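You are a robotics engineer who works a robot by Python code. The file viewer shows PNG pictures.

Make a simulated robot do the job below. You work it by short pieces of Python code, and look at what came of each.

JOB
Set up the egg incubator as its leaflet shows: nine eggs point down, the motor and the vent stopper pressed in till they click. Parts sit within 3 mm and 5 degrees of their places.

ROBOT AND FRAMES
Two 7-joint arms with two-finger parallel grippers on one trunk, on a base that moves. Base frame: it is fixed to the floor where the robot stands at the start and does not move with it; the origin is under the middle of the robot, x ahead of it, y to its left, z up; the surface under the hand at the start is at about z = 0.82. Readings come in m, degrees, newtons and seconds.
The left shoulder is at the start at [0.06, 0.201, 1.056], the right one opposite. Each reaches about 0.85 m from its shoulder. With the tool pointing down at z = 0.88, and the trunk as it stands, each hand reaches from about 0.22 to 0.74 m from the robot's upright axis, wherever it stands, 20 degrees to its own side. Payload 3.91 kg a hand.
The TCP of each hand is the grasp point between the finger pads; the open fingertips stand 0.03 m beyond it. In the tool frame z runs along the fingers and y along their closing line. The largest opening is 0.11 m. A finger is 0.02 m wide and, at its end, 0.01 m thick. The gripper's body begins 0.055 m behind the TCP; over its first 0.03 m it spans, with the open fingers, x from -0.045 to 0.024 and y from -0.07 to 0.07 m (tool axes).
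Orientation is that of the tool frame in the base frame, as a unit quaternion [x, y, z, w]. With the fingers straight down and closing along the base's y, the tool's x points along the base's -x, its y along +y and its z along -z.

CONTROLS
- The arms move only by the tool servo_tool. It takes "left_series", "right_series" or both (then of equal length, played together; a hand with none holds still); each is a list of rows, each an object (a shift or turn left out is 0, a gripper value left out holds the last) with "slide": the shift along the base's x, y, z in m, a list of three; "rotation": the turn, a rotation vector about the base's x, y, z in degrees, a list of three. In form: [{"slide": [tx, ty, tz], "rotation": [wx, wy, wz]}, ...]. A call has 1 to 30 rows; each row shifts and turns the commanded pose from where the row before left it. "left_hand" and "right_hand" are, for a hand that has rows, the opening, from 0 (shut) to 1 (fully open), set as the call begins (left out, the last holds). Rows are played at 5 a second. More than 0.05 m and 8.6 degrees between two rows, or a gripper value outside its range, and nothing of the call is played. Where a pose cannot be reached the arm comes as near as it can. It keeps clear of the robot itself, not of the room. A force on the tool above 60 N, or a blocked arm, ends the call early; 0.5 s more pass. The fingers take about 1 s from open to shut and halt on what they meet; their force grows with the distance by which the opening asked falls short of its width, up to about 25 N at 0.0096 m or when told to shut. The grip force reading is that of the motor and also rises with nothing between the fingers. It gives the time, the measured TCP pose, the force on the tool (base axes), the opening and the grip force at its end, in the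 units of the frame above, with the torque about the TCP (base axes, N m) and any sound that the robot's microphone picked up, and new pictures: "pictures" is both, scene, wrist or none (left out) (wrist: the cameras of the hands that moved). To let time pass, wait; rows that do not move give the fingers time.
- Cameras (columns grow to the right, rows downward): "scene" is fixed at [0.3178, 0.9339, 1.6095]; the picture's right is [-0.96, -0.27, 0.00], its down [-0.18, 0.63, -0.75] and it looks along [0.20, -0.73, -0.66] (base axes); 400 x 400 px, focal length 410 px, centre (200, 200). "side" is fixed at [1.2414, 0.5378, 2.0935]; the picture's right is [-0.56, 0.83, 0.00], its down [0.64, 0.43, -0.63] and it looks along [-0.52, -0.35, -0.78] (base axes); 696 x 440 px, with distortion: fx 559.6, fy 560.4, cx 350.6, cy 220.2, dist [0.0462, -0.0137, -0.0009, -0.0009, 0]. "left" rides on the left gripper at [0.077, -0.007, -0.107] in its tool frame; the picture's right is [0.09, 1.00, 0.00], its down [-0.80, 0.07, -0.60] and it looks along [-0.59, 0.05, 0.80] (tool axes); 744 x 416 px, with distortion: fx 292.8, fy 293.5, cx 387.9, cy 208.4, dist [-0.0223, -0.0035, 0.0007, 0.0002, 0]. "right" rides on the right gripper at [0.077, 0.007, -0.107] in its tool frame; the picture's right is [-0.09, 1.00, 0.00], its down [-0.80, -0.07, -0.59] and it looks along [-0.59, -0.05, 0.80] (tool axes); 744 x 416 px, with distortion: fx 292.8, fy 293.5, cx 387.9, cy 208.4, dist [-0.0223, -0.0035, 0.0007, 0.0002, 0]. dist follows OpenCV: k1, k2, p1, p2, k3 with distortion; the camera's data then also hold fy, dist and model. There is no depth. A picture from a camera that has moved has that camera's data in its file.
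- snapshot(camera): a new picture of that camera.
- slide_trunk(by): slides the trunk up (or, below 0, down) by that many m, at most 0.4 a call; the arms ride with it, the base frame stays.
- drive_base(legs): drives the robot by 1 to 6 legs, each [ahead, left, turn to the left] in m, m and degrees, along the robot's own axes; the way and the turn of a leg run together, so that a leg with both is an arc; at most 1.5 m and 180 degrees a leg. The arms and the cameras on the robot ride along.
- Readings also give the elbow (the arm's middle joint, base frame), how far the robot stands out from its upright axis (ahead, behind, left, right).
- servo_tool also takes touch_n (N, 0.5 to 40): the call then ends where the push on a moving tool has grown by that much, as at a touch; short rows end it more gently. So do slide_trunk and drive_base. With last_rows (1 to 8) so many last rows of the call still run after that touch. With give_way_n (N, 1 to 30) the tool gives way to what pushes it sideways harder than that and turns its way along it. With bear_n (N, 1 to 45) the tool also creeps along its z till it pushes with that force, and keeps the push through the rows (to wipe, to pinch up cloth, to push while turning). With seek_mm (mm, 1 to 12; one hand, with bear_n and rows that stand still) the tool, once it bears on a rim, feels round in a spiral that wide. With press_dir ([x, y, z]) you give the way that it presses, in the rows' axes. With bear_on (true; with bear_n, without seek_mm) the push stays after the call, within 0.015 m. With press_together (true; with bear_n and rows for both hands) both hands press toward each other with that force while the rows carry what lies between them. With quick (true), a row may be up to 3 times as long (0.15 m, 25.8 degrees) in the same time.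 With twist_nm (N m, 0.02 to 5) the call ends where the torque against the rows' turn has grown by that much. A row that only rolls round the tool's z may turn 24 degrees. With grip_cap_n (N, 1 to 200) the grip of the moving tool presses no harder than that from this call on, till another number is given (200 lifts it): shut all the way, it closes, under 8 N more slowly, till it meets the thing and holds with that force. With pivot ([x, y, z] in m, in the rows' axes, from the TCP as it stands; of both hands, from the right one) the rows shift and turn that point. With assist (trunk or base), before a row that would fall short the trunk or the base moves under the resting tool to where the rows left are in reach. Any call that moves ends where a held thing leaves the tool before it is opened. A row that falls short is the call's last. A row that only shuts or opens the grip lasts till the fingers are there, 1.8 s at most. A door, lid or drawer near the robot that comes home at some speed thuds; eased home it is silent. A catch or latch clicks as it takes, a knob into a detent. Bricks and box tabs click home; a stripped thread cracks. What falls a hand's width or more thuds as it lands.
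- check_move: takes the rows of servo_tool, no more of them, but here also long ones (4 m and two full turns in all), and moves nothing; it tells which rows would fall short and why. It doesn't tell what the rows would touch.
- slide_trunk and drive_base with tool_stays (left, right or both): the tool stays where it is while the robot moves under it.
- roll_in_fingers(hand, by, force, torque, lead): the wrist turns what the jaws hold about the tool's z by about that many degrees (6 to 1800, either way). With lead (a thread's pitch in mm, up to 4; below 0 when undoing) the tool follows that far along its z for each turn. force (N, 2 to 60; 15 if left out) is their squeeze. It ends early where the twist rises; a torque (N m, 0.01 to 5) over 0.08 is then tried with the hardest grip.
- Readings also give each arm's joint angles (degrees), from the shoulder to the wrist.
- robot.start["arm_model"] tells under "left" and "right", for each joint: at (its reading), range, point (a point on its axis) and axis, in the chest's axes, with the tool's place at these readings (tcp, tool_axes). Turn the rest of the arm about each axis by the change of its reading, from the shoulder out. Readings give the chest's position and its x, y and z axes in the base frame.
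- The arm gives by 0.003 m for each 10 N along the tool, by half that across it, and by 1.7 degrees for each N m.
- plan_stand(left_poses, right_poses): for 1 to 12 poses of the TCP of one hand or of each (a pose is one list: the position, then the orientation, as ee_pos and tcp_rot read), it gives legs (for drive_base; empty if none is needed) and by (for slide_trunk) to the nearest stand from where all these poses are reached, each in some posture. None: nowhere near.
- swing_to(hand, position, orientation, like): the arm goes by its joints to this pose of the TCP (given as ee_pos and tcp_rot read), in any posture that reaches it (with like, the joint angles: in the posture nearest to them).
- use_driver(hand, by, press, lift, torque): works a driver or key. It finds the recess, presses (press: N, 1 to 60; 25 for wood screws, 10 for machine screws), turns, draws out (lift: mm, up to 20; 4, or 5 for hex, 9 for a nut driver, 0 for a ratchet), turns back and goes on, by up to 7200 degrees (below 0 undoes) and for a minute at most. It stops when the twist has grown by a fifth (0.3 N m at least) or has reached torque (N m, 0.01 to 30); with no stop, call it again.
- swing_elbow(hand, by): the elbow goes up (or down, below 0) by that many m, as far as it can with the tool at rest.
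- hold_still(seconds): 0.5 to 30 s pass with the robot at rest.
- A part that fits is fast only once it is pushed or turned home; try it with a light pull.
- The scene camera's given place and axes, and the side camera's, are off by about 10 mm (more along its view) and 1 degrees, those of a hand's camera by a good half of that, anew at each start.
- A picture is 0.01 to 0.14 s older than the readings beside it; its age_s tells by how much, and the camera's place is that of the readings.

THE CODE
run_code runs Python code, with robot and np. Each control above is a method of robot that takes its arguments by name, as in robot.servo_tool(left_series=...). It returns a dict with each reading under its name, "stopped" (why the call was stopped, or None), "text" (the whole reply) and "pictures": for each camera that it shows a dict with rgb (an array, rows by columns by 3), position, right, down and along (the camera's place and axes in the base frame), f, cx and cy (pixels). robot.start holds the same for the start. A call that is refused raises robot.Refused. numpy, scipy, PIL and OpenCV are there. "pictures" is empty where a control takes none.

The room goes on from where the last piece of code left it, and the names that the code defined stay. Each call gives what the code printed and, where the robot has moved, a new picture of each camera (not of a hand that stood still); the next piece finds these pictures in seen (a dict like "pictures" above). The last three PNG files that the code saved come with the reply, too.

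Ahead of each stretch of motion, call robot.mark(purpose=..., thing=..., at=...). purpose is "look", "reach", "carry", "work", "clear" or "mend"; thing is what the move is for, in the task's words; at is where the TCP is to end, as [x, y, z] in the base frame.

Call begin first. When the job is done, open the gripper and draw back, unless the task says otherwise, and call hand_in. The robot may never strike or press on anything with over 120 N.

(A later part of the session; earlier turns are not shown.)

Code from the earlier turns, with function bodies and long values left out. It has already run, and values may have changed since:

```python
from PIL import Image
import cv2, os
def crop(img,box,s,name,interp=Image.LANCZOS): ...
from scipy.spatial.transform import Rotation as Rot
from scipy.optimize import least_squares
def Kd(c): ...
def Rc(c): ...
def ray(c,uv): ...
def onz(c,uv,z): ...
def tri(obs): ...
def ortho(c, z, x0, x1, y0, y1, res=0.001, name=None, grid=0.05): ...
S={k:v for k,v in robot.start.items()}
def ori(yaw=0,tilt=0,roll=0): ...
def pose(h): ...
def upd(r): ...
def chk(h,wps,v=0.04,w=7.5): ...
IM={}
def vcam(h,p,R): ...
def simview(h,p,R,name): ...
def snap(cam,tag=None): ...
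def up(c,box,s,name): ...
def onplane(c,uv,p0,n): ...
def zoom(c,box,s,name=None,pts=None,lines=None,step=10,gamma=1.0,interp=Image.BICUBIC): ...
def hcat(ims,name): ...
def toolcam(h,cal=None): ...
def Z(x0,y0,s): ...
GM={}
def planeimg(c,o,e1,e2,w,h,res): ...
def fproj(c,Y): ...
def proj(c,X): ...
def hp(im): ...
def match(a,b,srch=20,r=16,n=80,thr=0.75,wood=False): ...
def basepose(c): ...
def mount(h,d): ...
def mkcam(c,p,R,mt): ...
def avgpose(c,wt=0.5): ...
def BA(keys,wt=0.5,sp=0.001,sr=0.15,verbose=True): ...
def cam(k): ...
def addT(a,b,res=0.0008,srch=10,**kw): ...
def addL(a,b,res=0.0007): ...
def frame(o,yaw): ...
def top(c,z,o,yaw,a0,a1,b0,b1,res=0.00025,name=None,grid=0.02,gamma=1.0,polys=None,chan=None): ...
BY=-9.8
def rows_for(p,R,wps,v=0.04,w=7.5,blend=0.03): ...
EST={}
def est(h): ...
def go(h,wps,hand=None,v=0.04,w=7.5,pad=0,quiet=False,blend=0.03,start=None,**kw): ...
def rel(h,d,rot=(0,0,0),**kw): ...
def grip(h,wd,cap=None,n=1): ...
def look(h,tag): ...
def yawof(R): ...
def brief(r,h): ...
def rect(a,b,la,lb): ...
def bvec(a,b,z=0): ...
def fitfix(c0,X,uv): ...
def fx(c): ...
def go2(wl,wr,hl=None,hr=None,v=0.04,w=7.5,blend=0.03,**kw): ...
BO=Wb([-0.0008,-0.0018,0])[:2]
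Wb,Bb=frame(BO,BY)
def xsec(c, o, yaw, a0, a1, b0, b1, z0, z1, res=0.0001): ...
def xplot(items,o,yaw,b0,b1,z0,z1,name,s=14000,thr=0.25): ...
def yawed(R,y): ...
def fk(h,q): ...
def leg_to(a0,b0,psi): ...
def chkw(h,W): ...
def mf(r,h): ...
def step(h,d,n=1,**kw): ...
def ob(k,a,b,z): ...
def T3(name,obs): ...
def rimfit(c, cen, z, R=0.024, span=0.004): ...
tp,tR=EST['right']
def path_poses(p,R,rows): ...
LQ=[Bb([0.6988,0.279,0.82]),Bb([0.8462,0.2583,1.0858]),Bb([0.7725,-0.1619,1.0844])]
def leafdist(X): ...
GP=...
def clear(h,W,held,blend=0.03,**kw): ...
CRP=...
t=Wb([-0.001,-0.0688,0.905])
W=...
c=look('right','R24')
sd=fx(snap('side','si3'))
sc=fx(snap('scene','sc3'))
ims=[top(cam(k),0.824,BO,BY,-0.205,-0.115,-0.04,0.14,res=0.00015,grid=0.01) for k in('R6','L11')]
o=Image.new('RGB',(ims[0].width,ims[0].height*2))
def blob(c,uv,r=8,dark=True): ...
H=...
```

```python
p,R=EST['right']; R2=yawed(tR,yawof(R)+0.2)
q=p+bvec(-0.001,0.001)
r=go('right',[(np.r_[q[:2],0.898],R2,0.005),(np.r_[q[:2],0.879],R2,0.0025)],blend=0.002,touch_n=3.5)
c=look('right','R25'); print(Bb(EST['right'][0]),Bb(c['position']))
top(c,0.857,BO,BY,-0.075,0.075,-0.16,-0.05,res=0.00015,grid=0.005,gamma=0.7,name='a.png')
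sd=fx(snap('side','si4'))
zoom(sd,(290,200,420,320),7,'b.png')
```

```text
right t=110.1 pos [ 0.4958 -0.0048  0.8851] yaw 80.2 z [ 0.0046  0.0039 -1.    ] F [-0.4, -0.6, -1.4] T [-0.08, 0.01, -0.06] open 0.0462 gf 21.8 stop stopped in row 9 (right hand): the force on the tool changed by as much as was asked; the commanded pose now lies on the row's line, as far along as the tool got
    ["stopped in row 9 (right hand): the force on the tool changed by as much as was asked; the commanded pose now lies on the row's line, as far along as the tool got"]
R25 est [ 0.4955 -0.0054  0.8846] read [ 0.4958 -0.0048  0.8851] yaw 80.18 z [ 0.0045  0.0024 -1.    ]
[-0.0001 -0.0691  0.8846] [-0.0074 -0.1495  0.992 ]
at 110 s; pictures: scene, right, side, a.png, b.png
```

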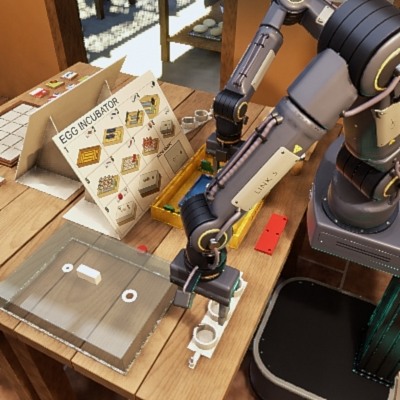

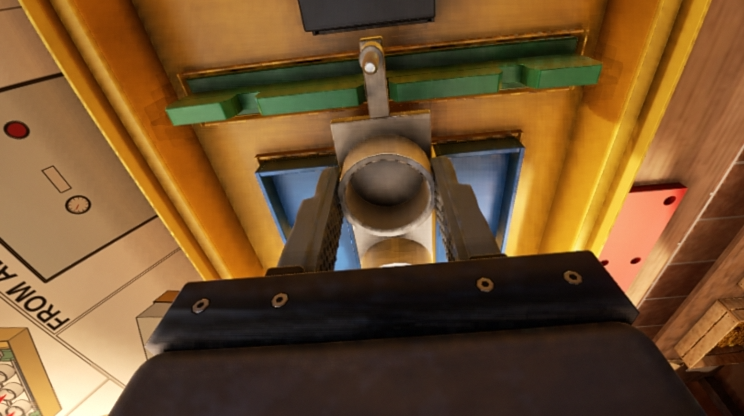

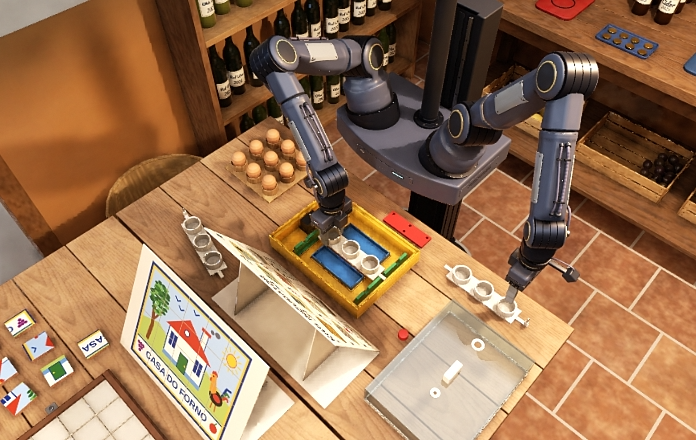

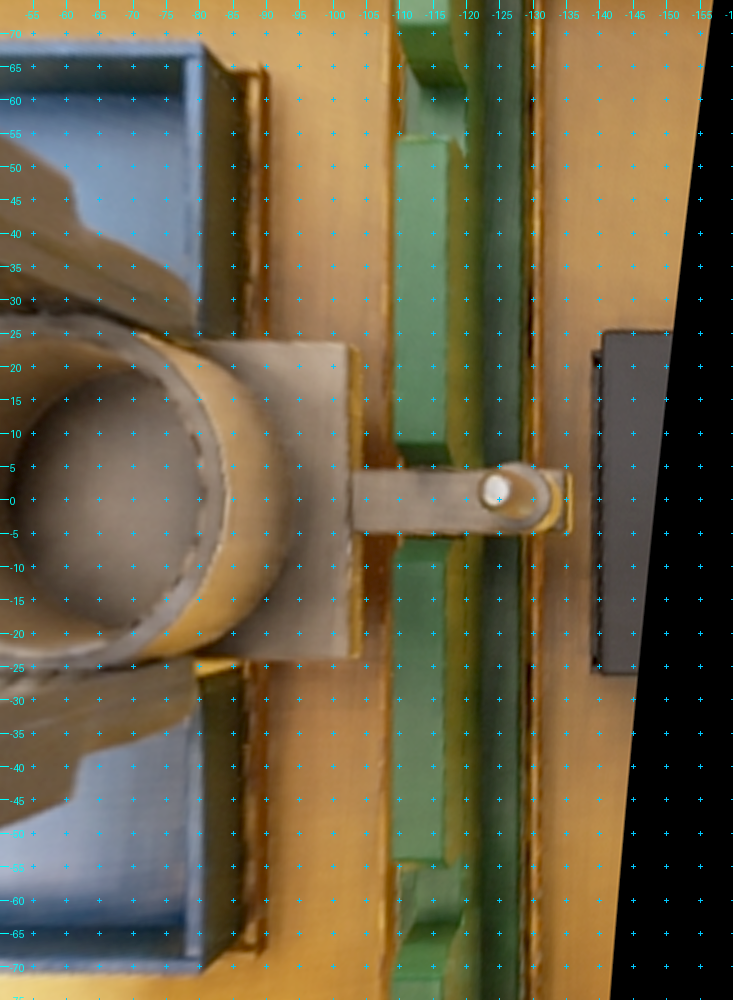

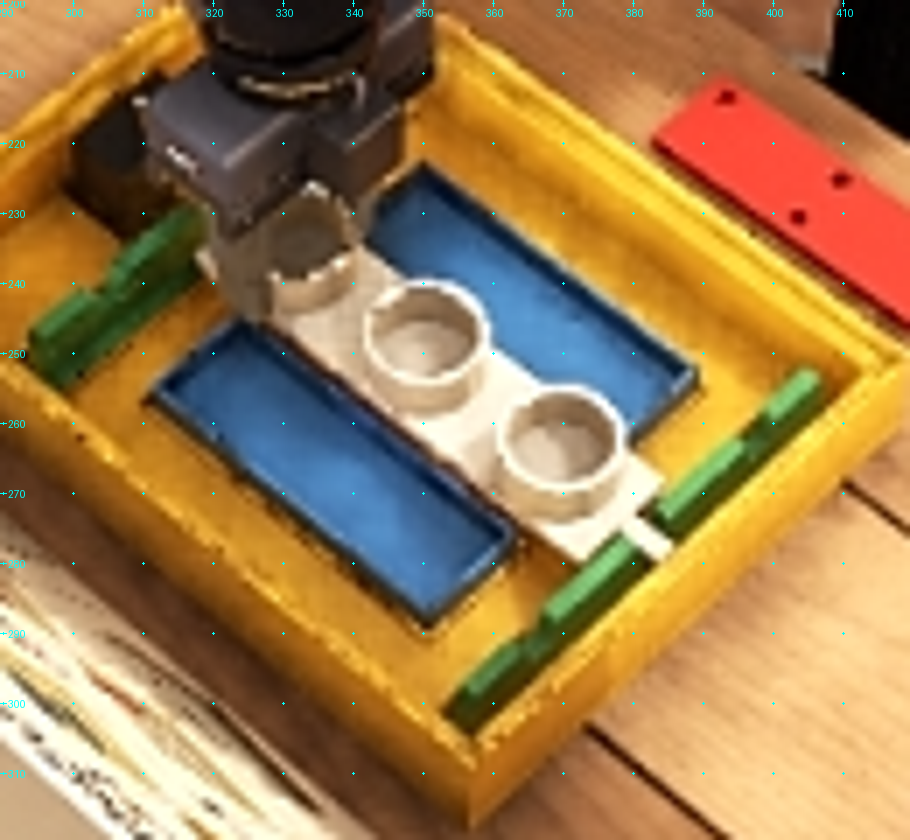

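```python
p,R=EST['right']
robot.mark(purpose='clear',thing='middle cradle',at=(p+[0,0,0.06]).tolist())
r=grip('right',0.066)
r=go('right',[(p+[0,0,0.03],R,0.02),(p+bvec(0,-0.04,0.075),R,0.035)],start=(p,R),blend=0.015)
c=look('right','R26')
top(c,0.857,BO,BY,-0.09,0.09,-0.19,0.14,res=0.00025,grid=0.01,gamma=0.8,name='a.png')
g=Wb([0.2334,-0.3958,0.857])
W=[(Wb([0.06,-0.33,0.97]),ori(72)),(g+[0,0,0.075],ori(66.6),0.035)]
clear('right',W,GP); chkw('right',W+[(g,ori(66.6))])
robot.mark(purpose='reach',thing='far cradle',at=g.tolist())
r=go('right',W,v=0.045,blend=0.06)
c=look('right','R27')
for q in([0.2334,-0.3958,0],[0.2499,-0.3277,0]):
    X,R_=rimfit(c,Wb(q),0.846); print(Bb(X),R_)
top(c,0.8245,g,66.6,-0.08,0.14,-0.05,0.05,name='b.png',res=0.0002,grid=0.01)
```

```text
right t=110.8 pos [ 0.4953 -0.0051  0.8856] yaw 80.2 z [ 0.0015  0.0013 -1.    ] F [0.4, 0.4, -0.7] T [-0.02, -0.02, 0.01] open 0.0661 gf 0.0 stop None
right t=112.1 pos [ 0.488  -0.0451  0.9592] yaw 80.2 z [ 0.0018  0.0041 -1.    ] F [0.2, 0.3, 0.0] T [-0.02, -0.01, -0.01] open 0.0661 gf 0.1 stop None
R26 est [ 0.488  -0.0454  0.9589] read [ 0.488  -0.0451  0.9592] yaw 80.23 z [ 0.0025  0.0012 -1.    ]
rows 12 leaflet clearance held 0.134 gripper 0.134
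right every row is in reach
right t=114.9 pos [ 0.6701 -0.3682  0.9301] yaw 66.5 z [-0.0022  0.0033 -1.    ] F [0.9, -0.1, 0.1] T [0.02, -0.02, -0.01] open 0.0661 gf 0.0 stop None
R27 est [ 0.67   -0.3677  0.9308] read [ 0.6701 -0.3682  0.9301] yaw 66.39 z [-0.0032  0.0029 -1.    ]
[ 0.2331 -0.3932  0.846 ] 0.024486372170663528
[ 0.2502 -0.3257  0.846 ] 0.024463729028309032
at 115 s; pictures: scene, right, side, a.png, b.png
```

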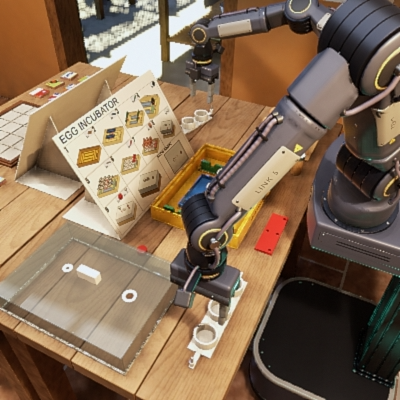

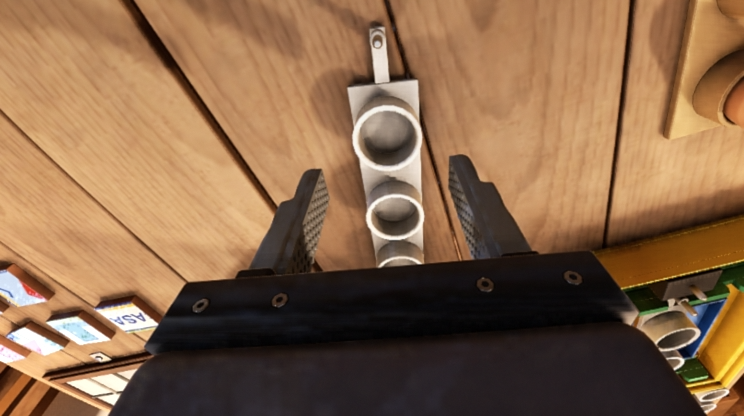

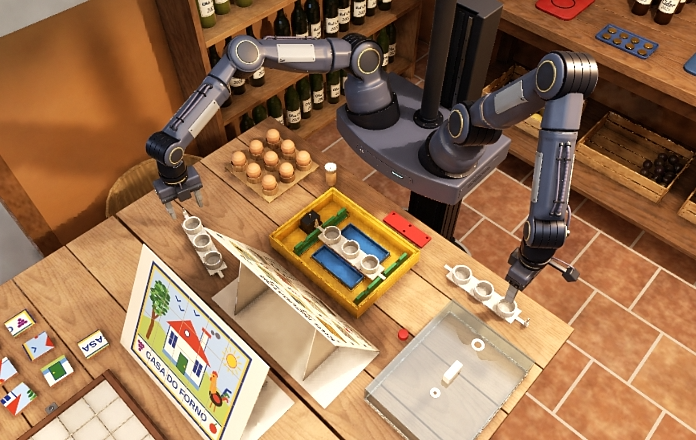

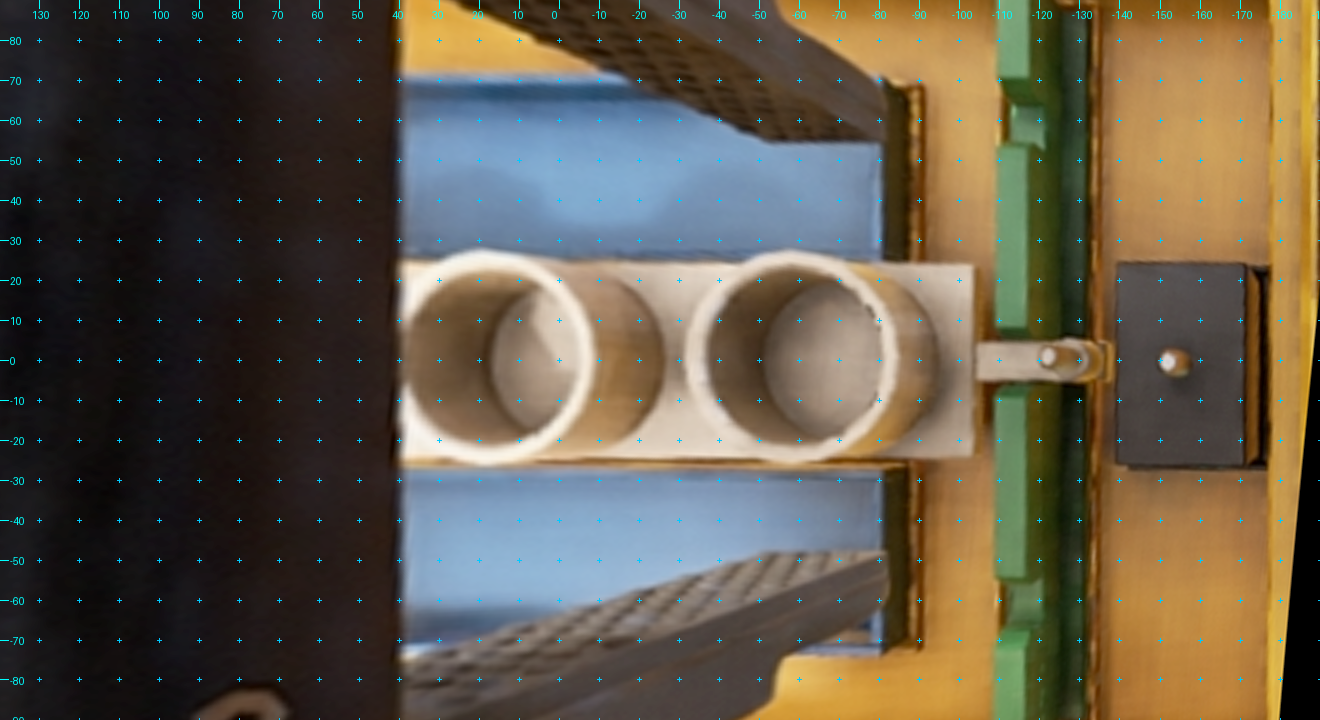

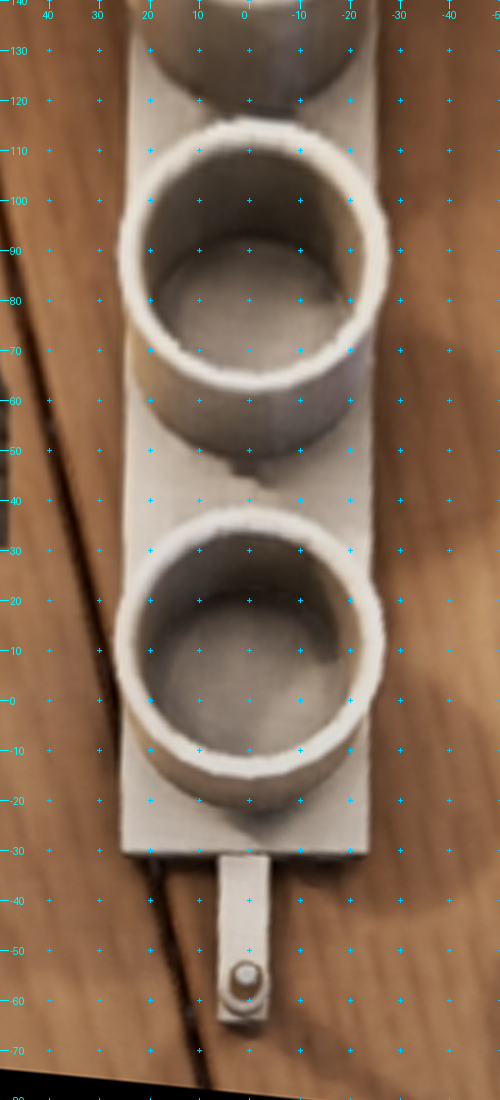

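```python
g=Wb([0.2331,-0.3934,0.857])
r=go('right',[(g+[0,0,0.035],ori(66.1)),(g,ori(66.1),0.015)],v=0.022,blend=0.015)
c=look('right','R28'); tp,tR=EST['right']
X,R_=rimfit(c,tp,0.846); off=frame(tp,yawof(tR))[1](X); print(off,R_)
if np.abs(off[:2]).max()<0.003:
    r=grip('right',0,cap=22)
    c=look('right','R29'); tp,tR=EST['right']
    top(c,0.846,tp,yawof(tR),-0.08,0.06,-0.05,0.05,name='a.png',res=0.0002,grid=0.01)
    t=Wb([0.0615,-0.0688,0.905])
    W=[(tp+[0,0,0.09],tR,0.03),(Wb([0.08,-0.37,0.96]),yawed(tR,76)),(t+[0,0,0.05],yawed(tR,80.0),0.045),(t,yawed(tR,80.0),0.02)]
    clear('right',W,CRP); chkw('right',W)
```

```text
right t=116.4 pos [ 0.6703 -0.3641  0.858 ] yaw 66.3 z [-0.0017 -0.0011 -1.    ] F [0.2, 0.4, -0.6] T [0.01, -0.02, 0.0] open 0.0661 gf 0.1 stop None
R28 est [ 0.6705 -0.3642  0.8584] read [ 0.6703 -0.3641  0.858 ] yaw 66.30 z [-0.0008 -0.0015 -1.    ]
[0.0007 0.     0.846 ] 0.02446804138453677
right t=117.8 pos [ 0.6705 -0.3645  0.8577] yaw 66.3 z [ 0.0028 -0.0006 -1.    ] F [-0.4, 1.0, -0.4] T [-0.04, 0.02, 0.03] open 0.0464 gf 22.5 stop None
R29 est [ 0.6705 -0.3645  0.8576] read [ 0.6705 -0.3645  0.8577] yaw 66.25 z [ 0.0026 -0.0016 -1.    ]
rows 16 leaflet clearance held 0.015 gripper 0.082
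right every row is in reach
at 118 s; pictures: scene, right, side, a.png
```

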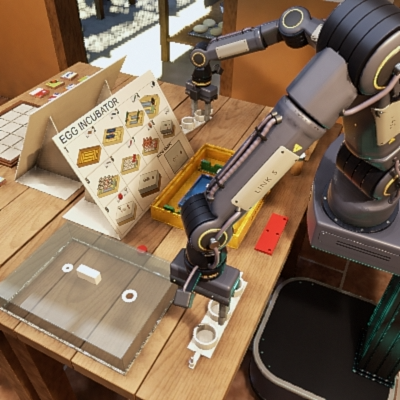

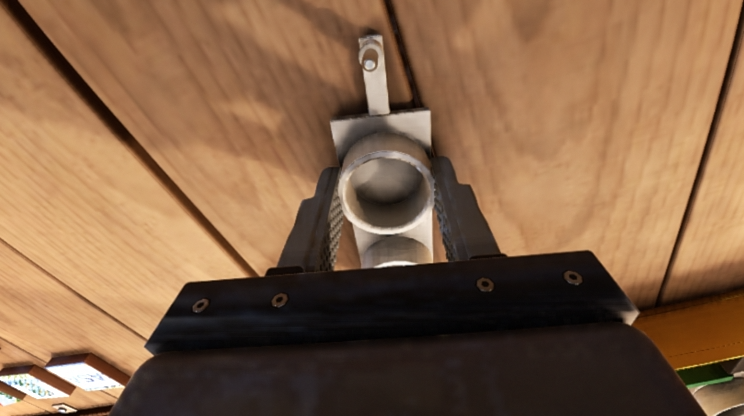

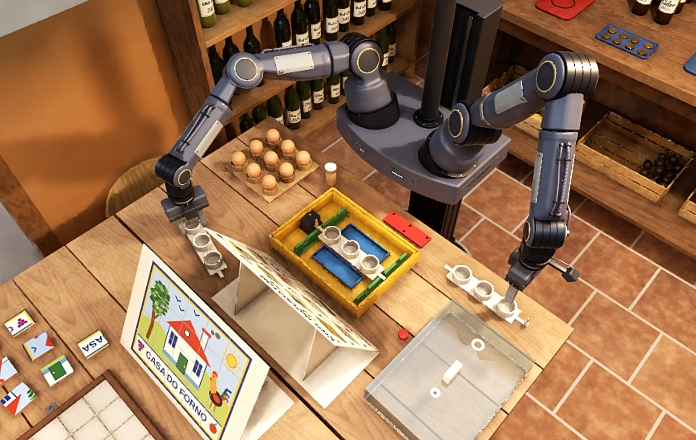

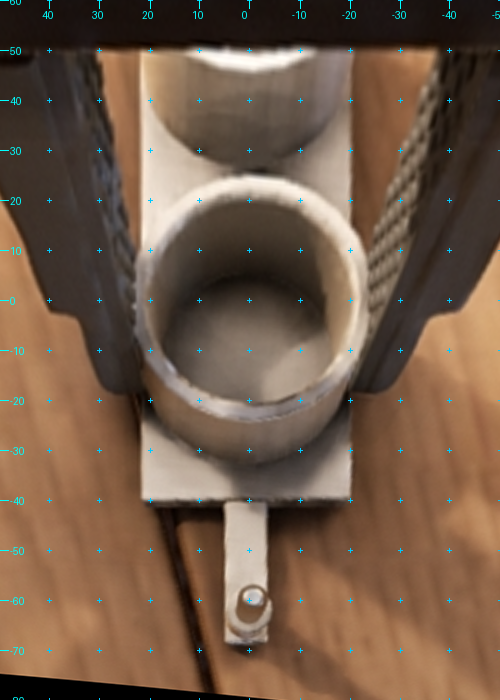

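```python
W=[(tp+bvec(0,-0.012,0.085),tR,0.03),(Wb([0.075,-0.425,0.965]),yawed(tR,76)),(t+[0,0,0.05],yawed(tR,80.0),0.045),(t,yawed(tR,80.0),0.02)]
clear('right',W,CRP)
robot.mark(purpose='carry',thing='far cradle',at=[t[0],t[1],0.884])
r=go('right',W)
c=look('right','R30'); print(Bb(EST['right'][0]),Bb(c['position']))
top(c,0.857,BO,BY,-0.035,0.125,-0.165,0.0,res=0.00015,grid=0.005,gamma=0.7,name='a.png')
```

```text
rows 17 leaflet clearance held 0.043 gripper 0.082
right t=121.6 pos [ 0.5555 -0.0149  0.9051] yaw 79.9 z [ 0.0028 -0.0002 -1.    ] F [1.0, -0.2, -0.2] T [-0.01, 0.02, 0.0] open 0.0464 gf 21.7 stop None
R30 est [ 0.5554 -0.0146  0.9057] read [ 0.5555 -0.0149  0.9051] yaw 79.83 z [ 0.0038 -0.0007 -1.    ]
[ 0.0605 -0.068   0.9057] [ 0.0527 -0.148   1.0133]
at 122 s; pictures: scene, right, side, a.png
```

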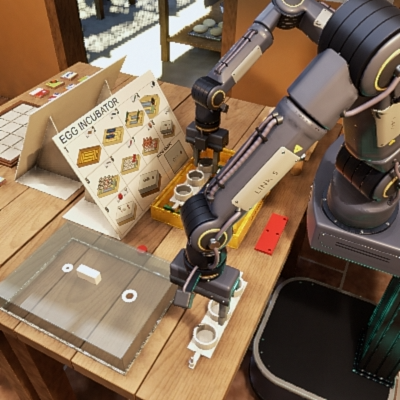

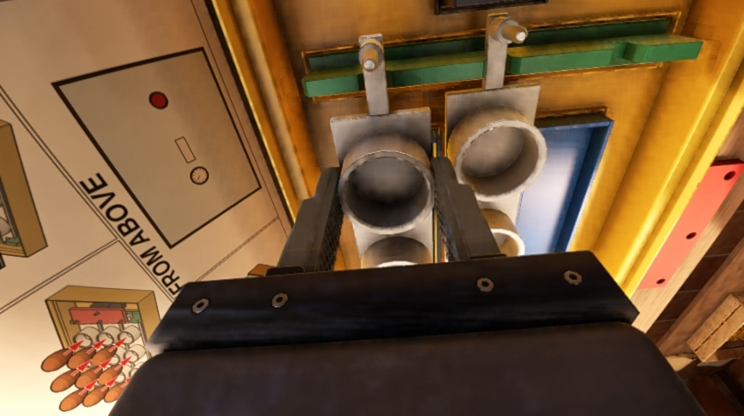

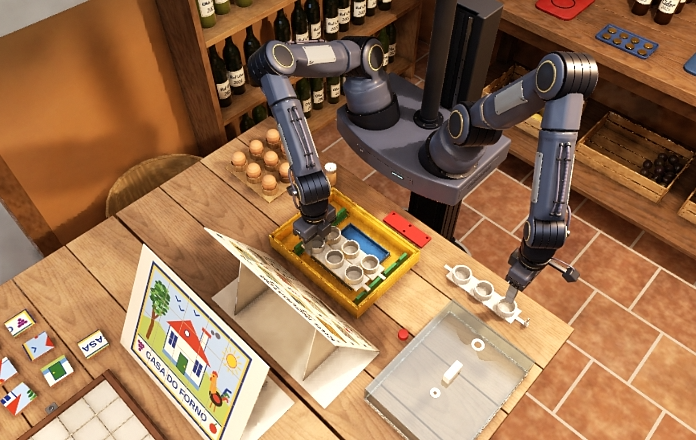

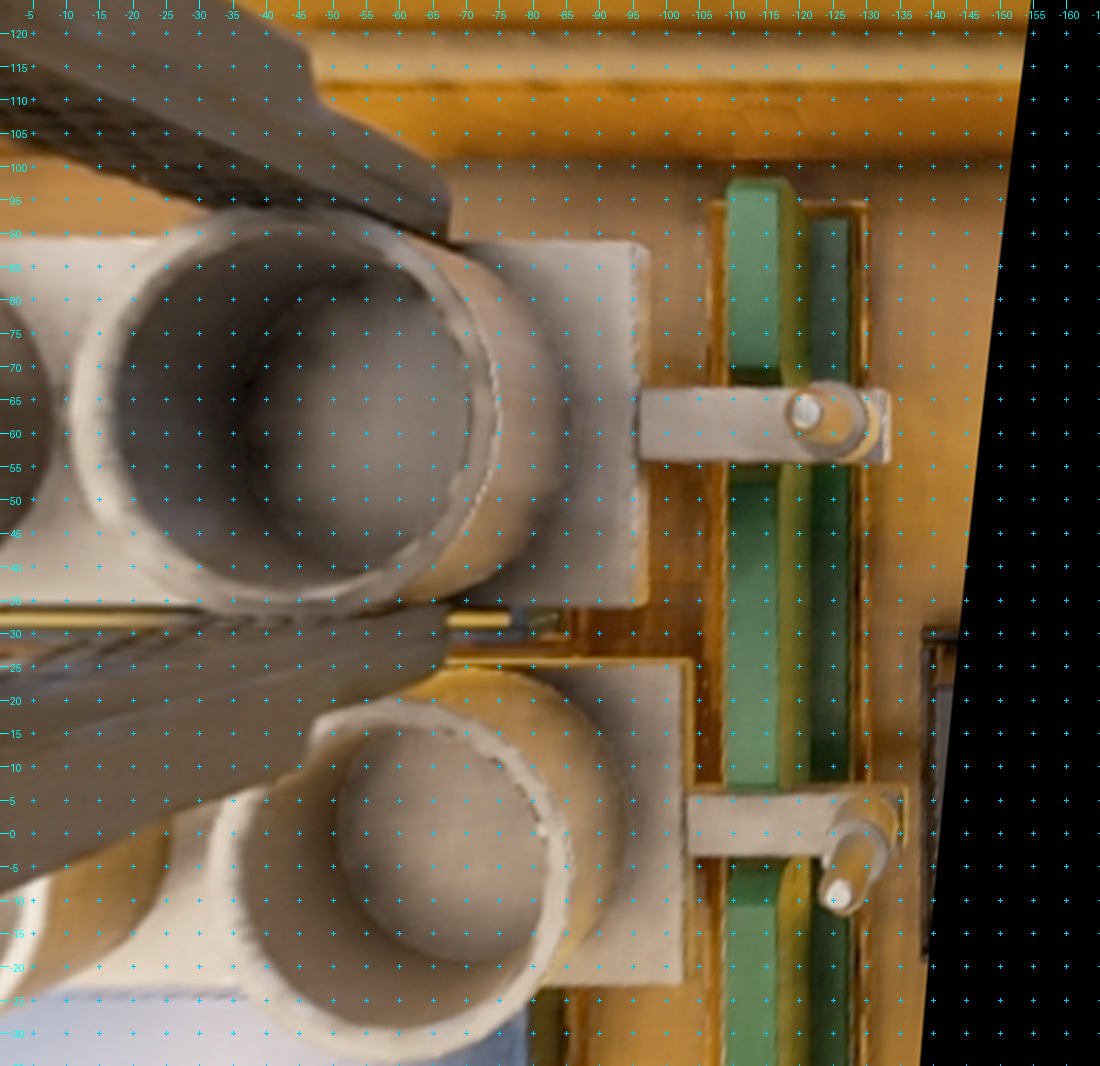

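```python
p,R=EST['right']; R2=yawed(tR,yawof(R)+0.2)
q=p+bvec(0.001,0.0)
r=go('right',[(np.r_[q[:2],0.899],R2,0.005),(np.r_[q[:2],0.880],R2,0.0025)],blend=0.002,touch_n=3.5)
c=look('right','R31'); print(Bb(EST['right'][0]),Bb(c['position']))
sd=fx(snap('side','si4'))
hcat([top(c,0.857,BO,BY,-0.03,0.11,-0.16,-0.03,res=0.00016,grid=0.005,gamma=0.7),zoom(sd,(290,200,420,320),7)],'a.png')
```

```text
right t=124.0 pos [ 0.5561 -0.0147  0.8853] yaw 80.3 z [ 0.0041 -0.0018 -1.    ] F [-0.1, 0.1, -0.8] T [-0.08, -0.01, 0.02] open 0.0464 gf 21.9 stop stopped in row 9 (right hand): the force on the tool changed by as much as was asked; the commanded pose now lies on the row's line, as far along as the tool got
    ["stopped in row 9 (right hand): the force on the tool changed by as much as was asked; the commanded pose now lies on the row's line, as far along as the tool got"]
R31 est [ 0.5566 -0.0141  0.8856] read [ 0.5561 -0.0147  0.8853] yaw 80.24 z [ 0.0038 -0.0022 -1.    ]
[ 0.0615 -0.0672  0.8856] [ 0.0543 -0.1471  0.9934]
at 124 s; pictures: scene, right, side, a.png
```

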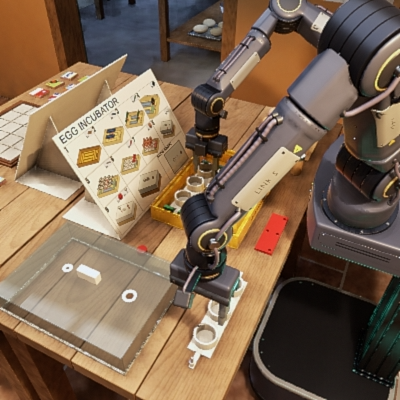

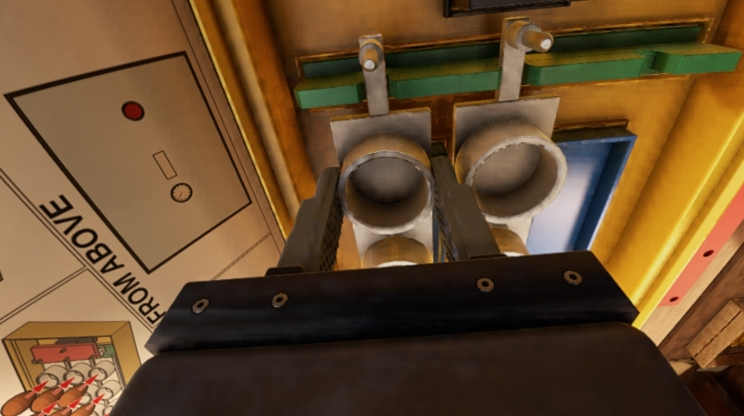

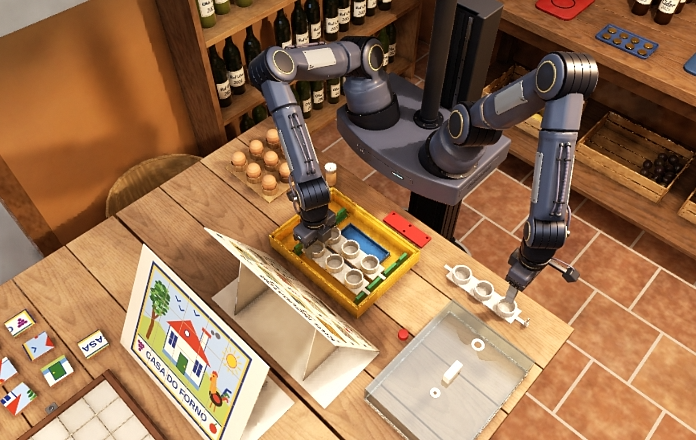

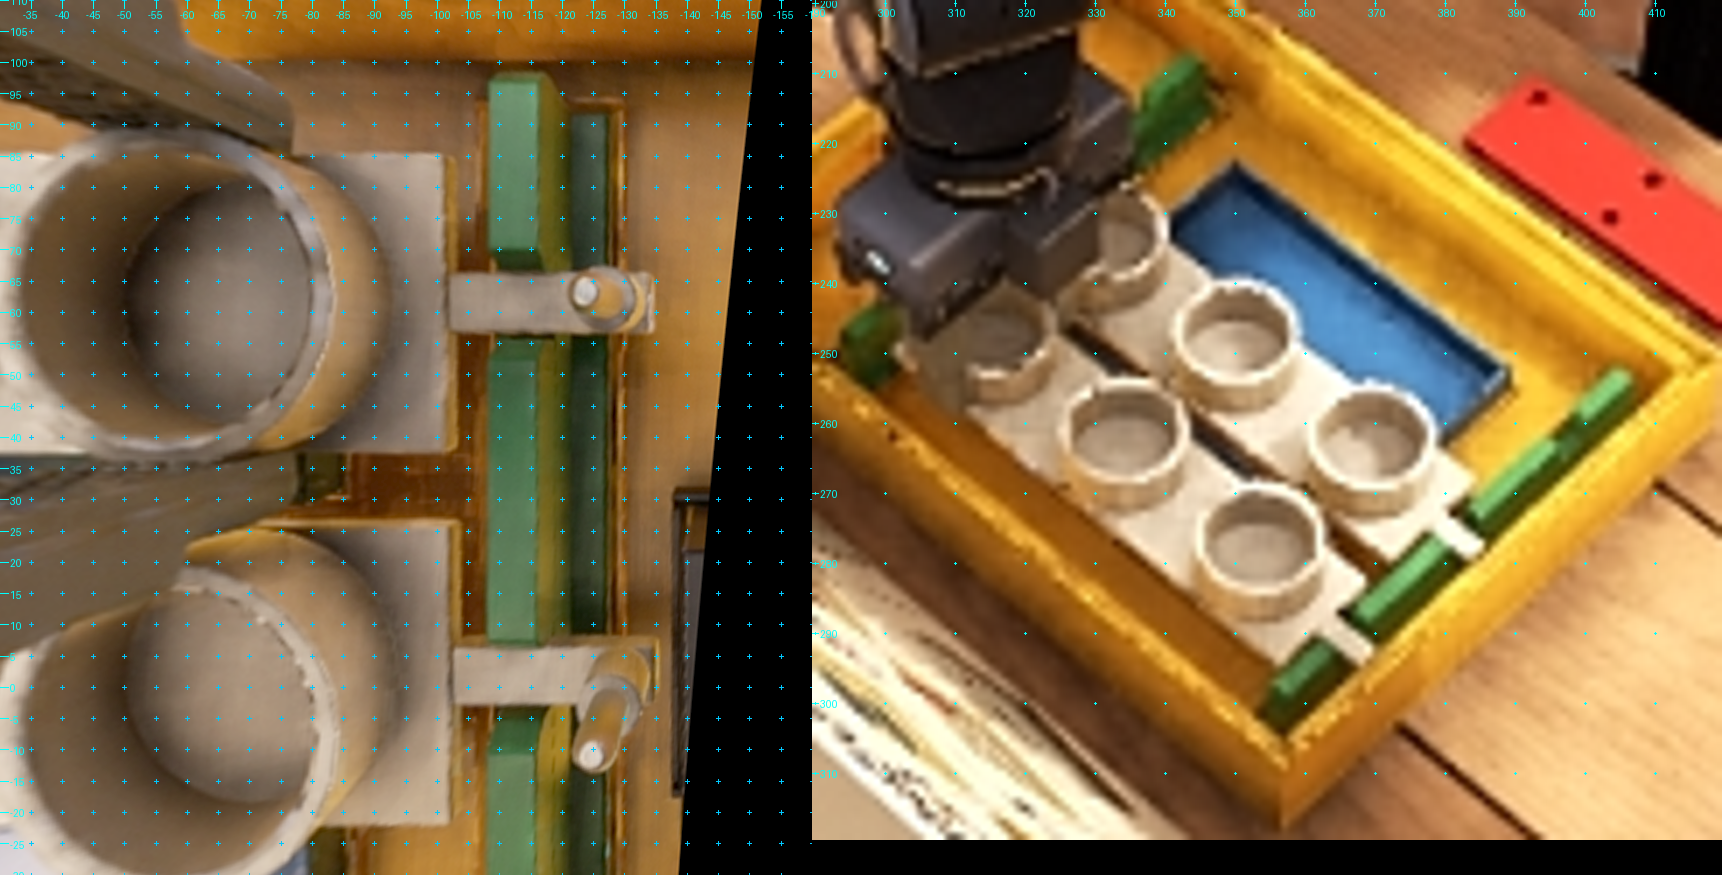

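```python
c=cam('L23'); print(Bb(c['position']))
top(c,0.8245,Wb([-0.157,0.402,0]),-100.8,-0.08,0.17,-0.05,0.05,name='a.png',res=0.00022,grid=0.01,gamma=2.5)
def egg_outline(c,x,n=72):
    # x: cx,cy,zeq,R,c1,c2 ; silhouette points of a two-part ellipsoid of revolution
    out=[];C=np.array(x[:3])
    for cz,sg in((x[4],1),(x[5],-1)):
        s=np.array([x[3],x[3],cz]); e=(c['position']-C)/s; d=np.linalg.norm(e); u=e/d
        a=np.cross(u,[0.3,0.2,1.]); a/=np.linalg.norm(a); b=np.cross(u,a); th=np.linspace(0,2*np.pi,n,endpoint=False)
        q=u/d+np.sqrt(1-1/d**2)*(np.outer(np.cos(th),a)+np.outer(np.sin(th),b)); out.append((C+q*s,q/s,sg*q[:,2]>=0))
    return out
def egg_res(c,x,uv):
    # distance (m) of rays from the surface
    v=ray(c,uv); C=np.array(x[:3]); r=[]
    for cz in(x[4],x[5]):
        s=np.array([x[3],x[3],cz]); o=(c['position']-C)/s; w=v/s; w/=np.linalg.norm(w,axis=1)[:,None]; q=o-(w@o)[:,None]*w; r.append(((np.linalg.norm(q,axis=1)-1)*x[3],q[:,2]))
    return np.where(r[0][1]>=0,r[0][0],r[1][0])
def egg_edges(c,x,span=6,zmin=None,mask=None):
    img=c['rgb'].astype(np.float32); E=[]
    for X,N,ok in egg_outline(c,x):
        ok=ok&(X[:,2]>(zmin if zmin is not None else x[2]-0.01))
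        if not ok.any(): continue
        X,N=X[ok],N[ok]; uv=proj(c,X); nn=proj(c,X+1e-5*N/np.linalg.norm(N,axis=1)[:,None])-uv; nn/=np.linalg.norm(nn,axis=1)[:,None]
        tt=np.linspace(-span,span,4*span+1); G=(uv[:,None]+tt[None,:,None]*nn[:,None]).astype(np.float32)
        I=cv2.remap(img,G[...,0],G[...,1],cv2.INTER_CUBIC); g=np.linalg.norm(np.gradient(np.log(I+15),axis=1),axis=2); j=g.argmax(1); q=G[np.arange(len(j)),j]
        ins=(q[:,0]>2)&(q[:,0]<741)&(q[:,1]>2)&(q[:,1]<413)&(j>0)&(j<len(tt)-1); mk=GM[c['cam']] if mask is None else mask
        for a,i_ in zip(q,ins):
            if i_ and mk[int(a[1]),int(a[0])]: E.append(a)
    return np.array(E).reshape(-1,2)
def eggfit(cs,x0,free=(0,1,2,3,4),spans=(7,4,3),**kw):
    x=np.array(x0,float); free=list(free)
    for sp in spans:
        Es=[egg_edges(c,x,sp,**kw) for c in cs]
        def f(y):
            z=x.copy(); z[free]=y; return np.r_[np.concatenate([egg_res(c,z,E) for c,E in zip(cs,Es) if len(E)]),(y-np.array(x0)[free])*0.02]
        s=least_squares(f,x[free],loss='cauchy',f_scale=0.0005,x_scale=1e-3); x[free]=s.x
    return x,np.median(np.abs(s.fun))*1e3,len(s.fun)
def egg_pts(c,x): return np.concatenate([proj(c,X[ok]) for X,N,ok in egg_outline(c,x,24) if ok.any()])
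e0=Bb([0.4374,-0.275,0]);e8=Bb([0.2739,-0.3901,0]); print(e0,e8)
EG={}
for i in range(3):
    for j in range(3):
        q=Wb([e0[0]+(e8[0]-e0[0])*i/2,e0[1]+(e8[1]-e0[1])*j/2,0.864])
        x,e,n_=eggfit([cam(k) for k in('R1','R7','R19','R20','R21','ri0')],[*q,0.022,0.023,0.034]); EG[i,j]=x; print(i,j,np.round(Bb(x[:3])*1e3,1),np.round(x[3:]*1e3,1),round(e,2),n_)
hcat([zoom(cam(k),b,3,pts=np.concatenate([egg_pts(cam(k),x) for x in EG.values()]),step=0) for k,b in(('R19',(0,0,320,290)),('R21',(60,90,340,300)))],'b.png')
```

```text
[-0.1665  0.4811  1.0585]
[-0.0115 -0.3446  0.    ] [-0.153  -0.4859  0.    ]
0 0 [ -12.5 -344.4  865.5] [21.2 18.8 34. ] 0.36 226
0 1 [ -11.9 -413.6  862.4] [21.4 22.5 34. ] 0.66 207
code64:25: RuntimeWarning: invalid value encountered in log
  I=cv2.remap(img,G[...,0],G[...,1],cv2.INTER_CUBIC); g=np.linalg.norm(np.gradient(np.log(I+15),axis=1),axis=2); j=g.argmax(1); q=G[np.arange(len(j)),j]
0 2 [-1.660e+01 -4.719e+02 -3.147e+08] [3.6004e+04 3.1470e+08 3.4000e+01] 0.03 90
1 0 [ -81.6 -344.1  862.1] [21.3 26.1 34. ] 0.4 264
1 1 [ -82.  -413.3  862.9] [21.3 21.3 34. ] 0.48 235
1 2 [ -82.2 -483.4  862.2] [21.2 22.4 34. ] 0.43 198
2 0 [-151.5 -344.1  861.2] [21.3 26.2 34. ] 0.32 177
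2 1 [-152.2 -413.9  861. ] [21.6 25.7 34. ] 0.37 165
2 2 [-152.2 -483.1  860. ] [21.4 27.3 34. ] 0.21 107
at 124 s; pictures: a.png, b.png
```

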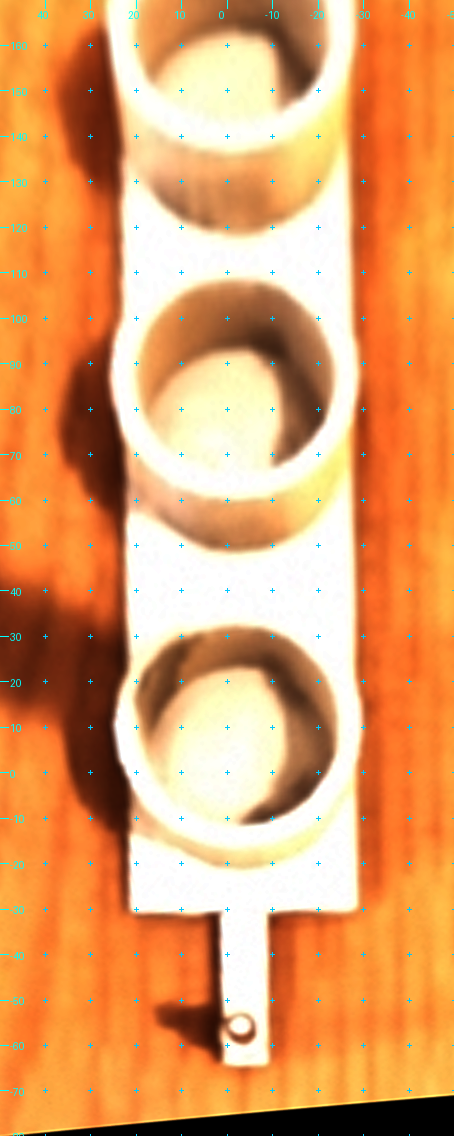

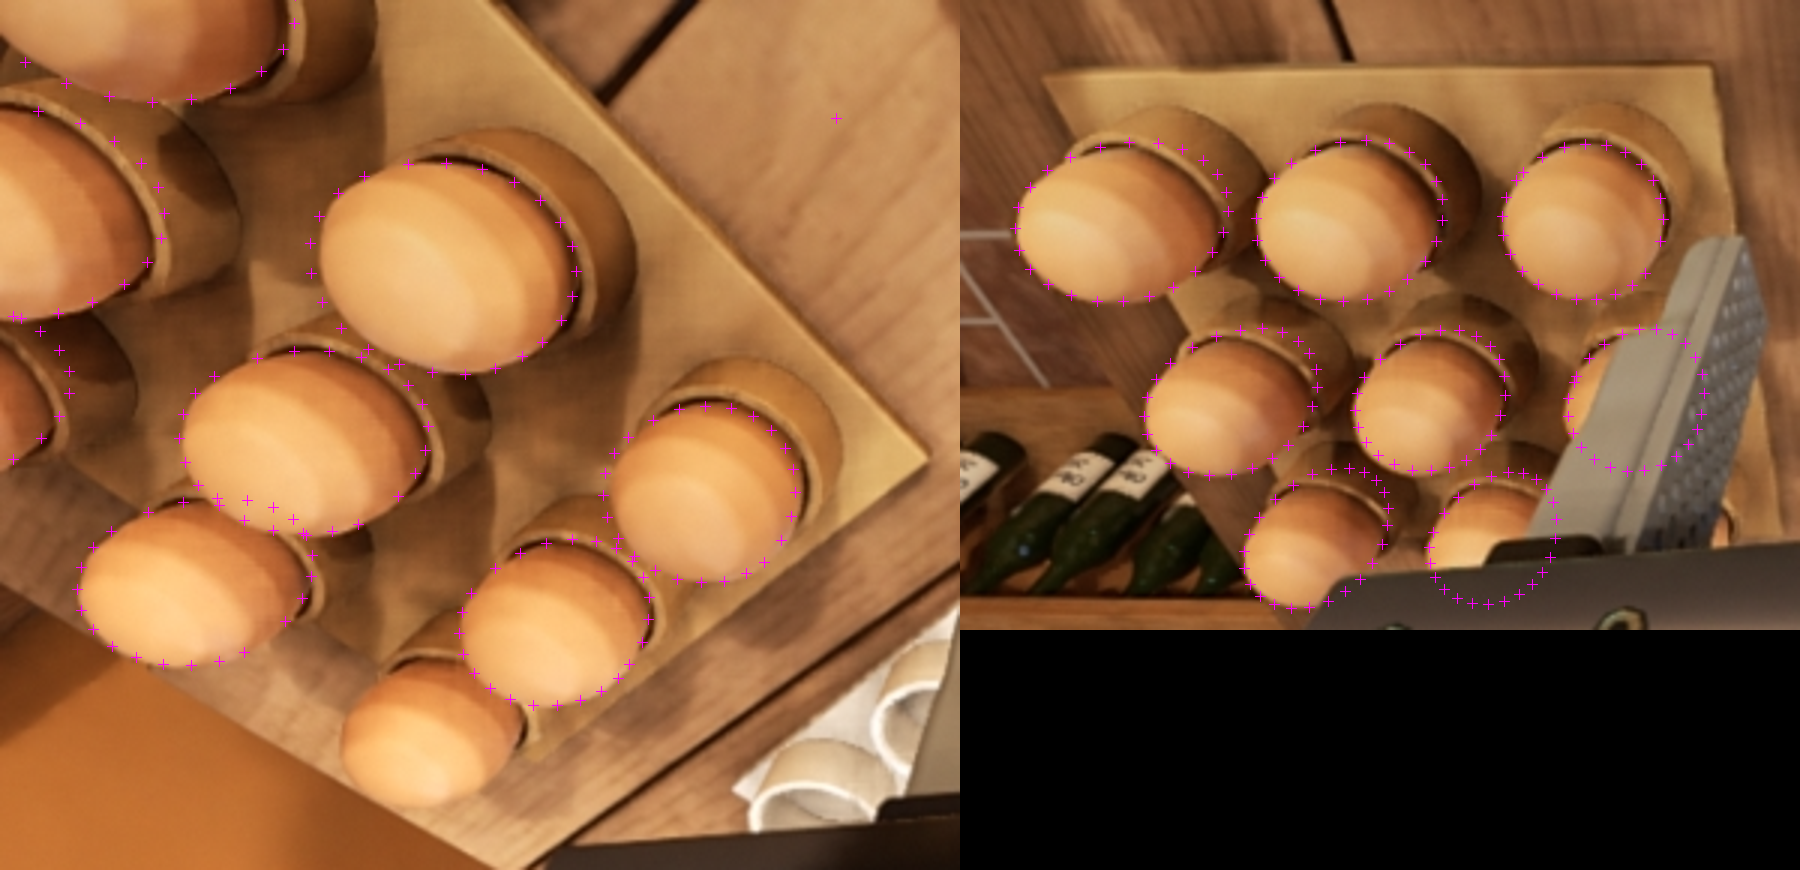

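```python
p,R=EST['right']
robot.mark(purpose='clear',thing='far cradle',at=(p+[0,0,0.04]).tolist())
r=grip('right',0.0518)
EST['right']=(p,R)
Wc,_=frame(Wb([-0.157,0.402,0]),-100.8); g=Wc([0.003,-0.0034,0.857])
robot.mark(purpose='reach',thing='left cradle',at=g.tolist())
EST['left']=avgpose(IM['L23'])
WR=[(p+[0,0,0.035],R,0.015),(p+[0,0,0.08],R,0.035),(Wb([0.02,-0.27,0.98]),ori(30),0.045),(Wb([-0.012,-0.413,0.965]),ori(BY),0.04)]
r=go2([(g+[0,0,0.05],ori(-100.3),0.02),(g,ori(-100.3),0.012)],WR,blend=0.02,w=8.2)
look('right','R32')
c=look('left','L24'); tp,tR=EST['left']
top(c,0.846,tp,yawof(tR),-0.08,0.06,-0.05,0.05,name='a.png',res=0.0002,grid=0.01,gamma=2.5,polys=[[(0.0245*np.cos(a),0.0245*np.sin(a)) for a in np.linspace(0,6.3,40)]])
```

```text
right t=124.8 pos [ 0.5565 -0.0152  0.8856] yaw 80.2 z [ 0.0026 -0.0031 -1.    ] F [-0.2, -0.4, -0.7] T [-0.01, -0.04, -0.02] open 0.0523 gf 0.1 stop None
left t=128.3 pos [0.418  0.4837 0.8591] yaw -100.3 z [-0.0015 -0.0013 -1.    ] F [-0.2, -0.1, 0.3] T [-0.02, 0.03, 0.03] open 0.0657 gf 0.1 stop None
right t=128.3 pos [ 0.4257 -0.3429  0.9658] yaw -9.8 z [ 0.0005  0.006  -1.    ] F [-0.2, -0.7, 0.3] T [0.02, 0.02, 0.02] open 0.0523 gf 0.1 stop None
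R32 est [ 0.4247 -0.3428  0.9656] read [ 0.4257 -0.3429  0.9658] yaw -9.76 z [ 0.0005  0.0052 -1.    ]
L24 est [0.4178 0.4828 0.8584] read [0.418  0.4837 0.8591] yaw -100.34 z [-0.0017 -0.0001 -1.    ]
at 128 s; pictures: scene, right, left, side, a.png
```

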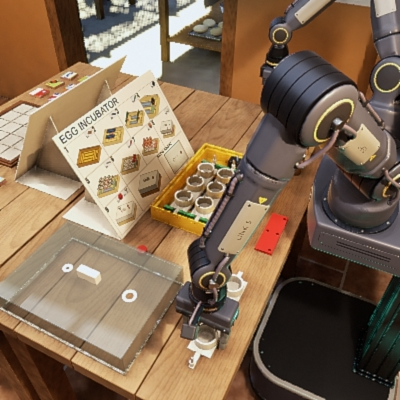

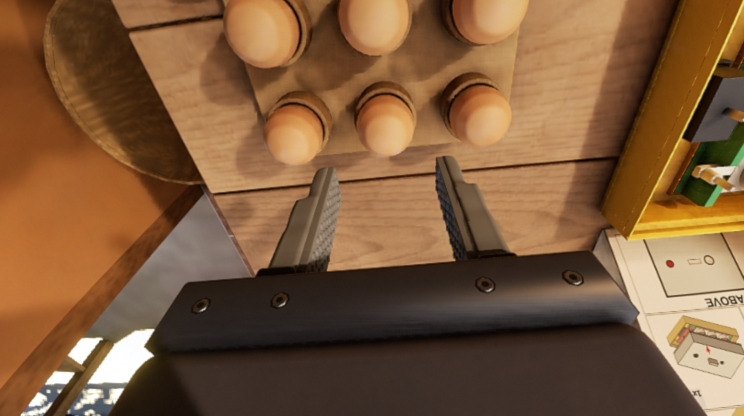

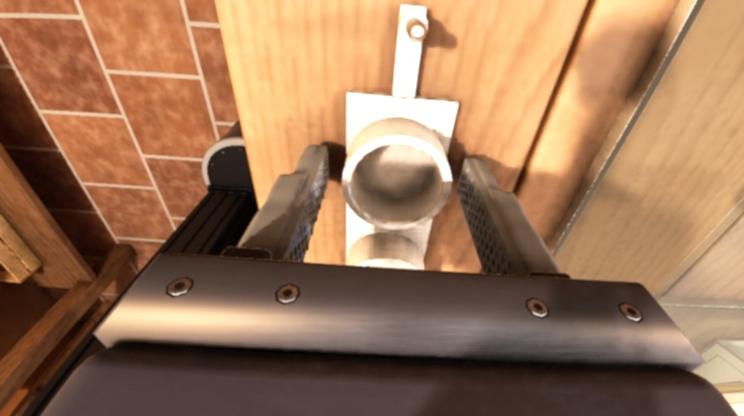

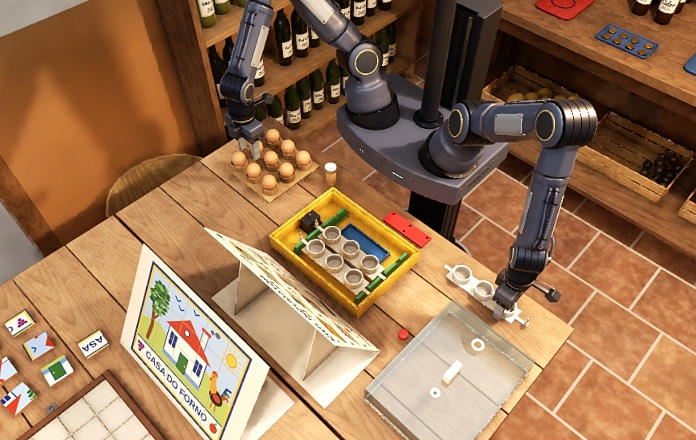

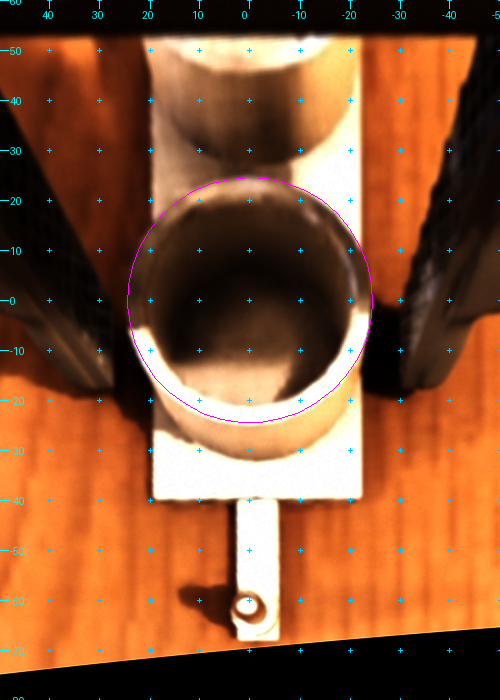

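```python
r=grip('left',0,cap=22)
c=look('left','L25'); tp,tR=EST['left']
top(c,0.846,tp,yawof(tR),-0.08,0.06,-0.05,0.05,name='b.png',res=0.0002,grid=0.01,gamma=2.5)
t=Wb([-0.063,-0.0688,0.906])
W=[(tp+[0,0,0.115],tR,0.03),(Wb([-0.10,0.29,0.985]),yawed(tR,-55)),(Wb([-0.075,0.13,0.98]),yawed(tR,5)),(Wb([-0.065,-0.01,0.97]),yawed(tR,55)),(t+[0,0,0.045],yawed(tR,80.0)),(t,yawed(tR,80.0),0.02)]
clear('left',W,CRP,w=8.2); 
rows=rows_for(tp,tR,W,w=8.2); ck=robot.check_move(left_series=rows[:30])['text']; print(ck)
if 'every row' in ck and abs(S['left_opening']-0.047)<0.003:
    robot.mark(purpose='carry',thing='left cradle',at=[t[0],t[1],0.885])
    r=go('left',W,w=8.2)
    c=look('left','L26'); print(Bb(EST['left'][0]),Bb(c['position']),S['left_joint angles'])
    top(c,0.857,BO,BY,-0.125,0.075,-0.16,0.0,res=0.00016,grid=0.005,gamma=1.0,name='a.png')
```

```text
left t=129.6 pos [0.4179 0.4838 0.859 ] yaw -100.4 z [-0.0041  0.0018 -1.    ] F [0.2, 0.0, 0.8] T [0.03, 0.01, 0.03] open 0.0465 gf 19.0 stop None
L25 est [0.4173 0.4832 0.8583] read [0.4179 0.4838 0.859 ] yaw -100.38 z [-0.0049  0.0015 -1.    ]
rows 27 leaflet clearance held 0.092 gripper 0.191
every row is in reach
left t=136.2 pos [0.435  0.0044 0.9048] yaw 80.0 z [ 0.001  -0.0043 -1.    ] F [-0.5, -0.1, 0.4] T [-0.06, 0.0, -0.01] open 0.0464 gf 22.2 stop None
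L26 est [0.4343 0.0038 0.905 ] read [0.435  0.0044 0.9048] yaw 79.97 z [ 0.0004 -0.0047 -1.    ]
[-0.062  -0.0704  0.905 ] [-0.0527 -0.141   1.0036] [-41.5, 51.3, -19.4, 116.8, -6.3, 23.1, 123.8]
at 136 s; pictures: scene, left, side, b.png, a.png
```

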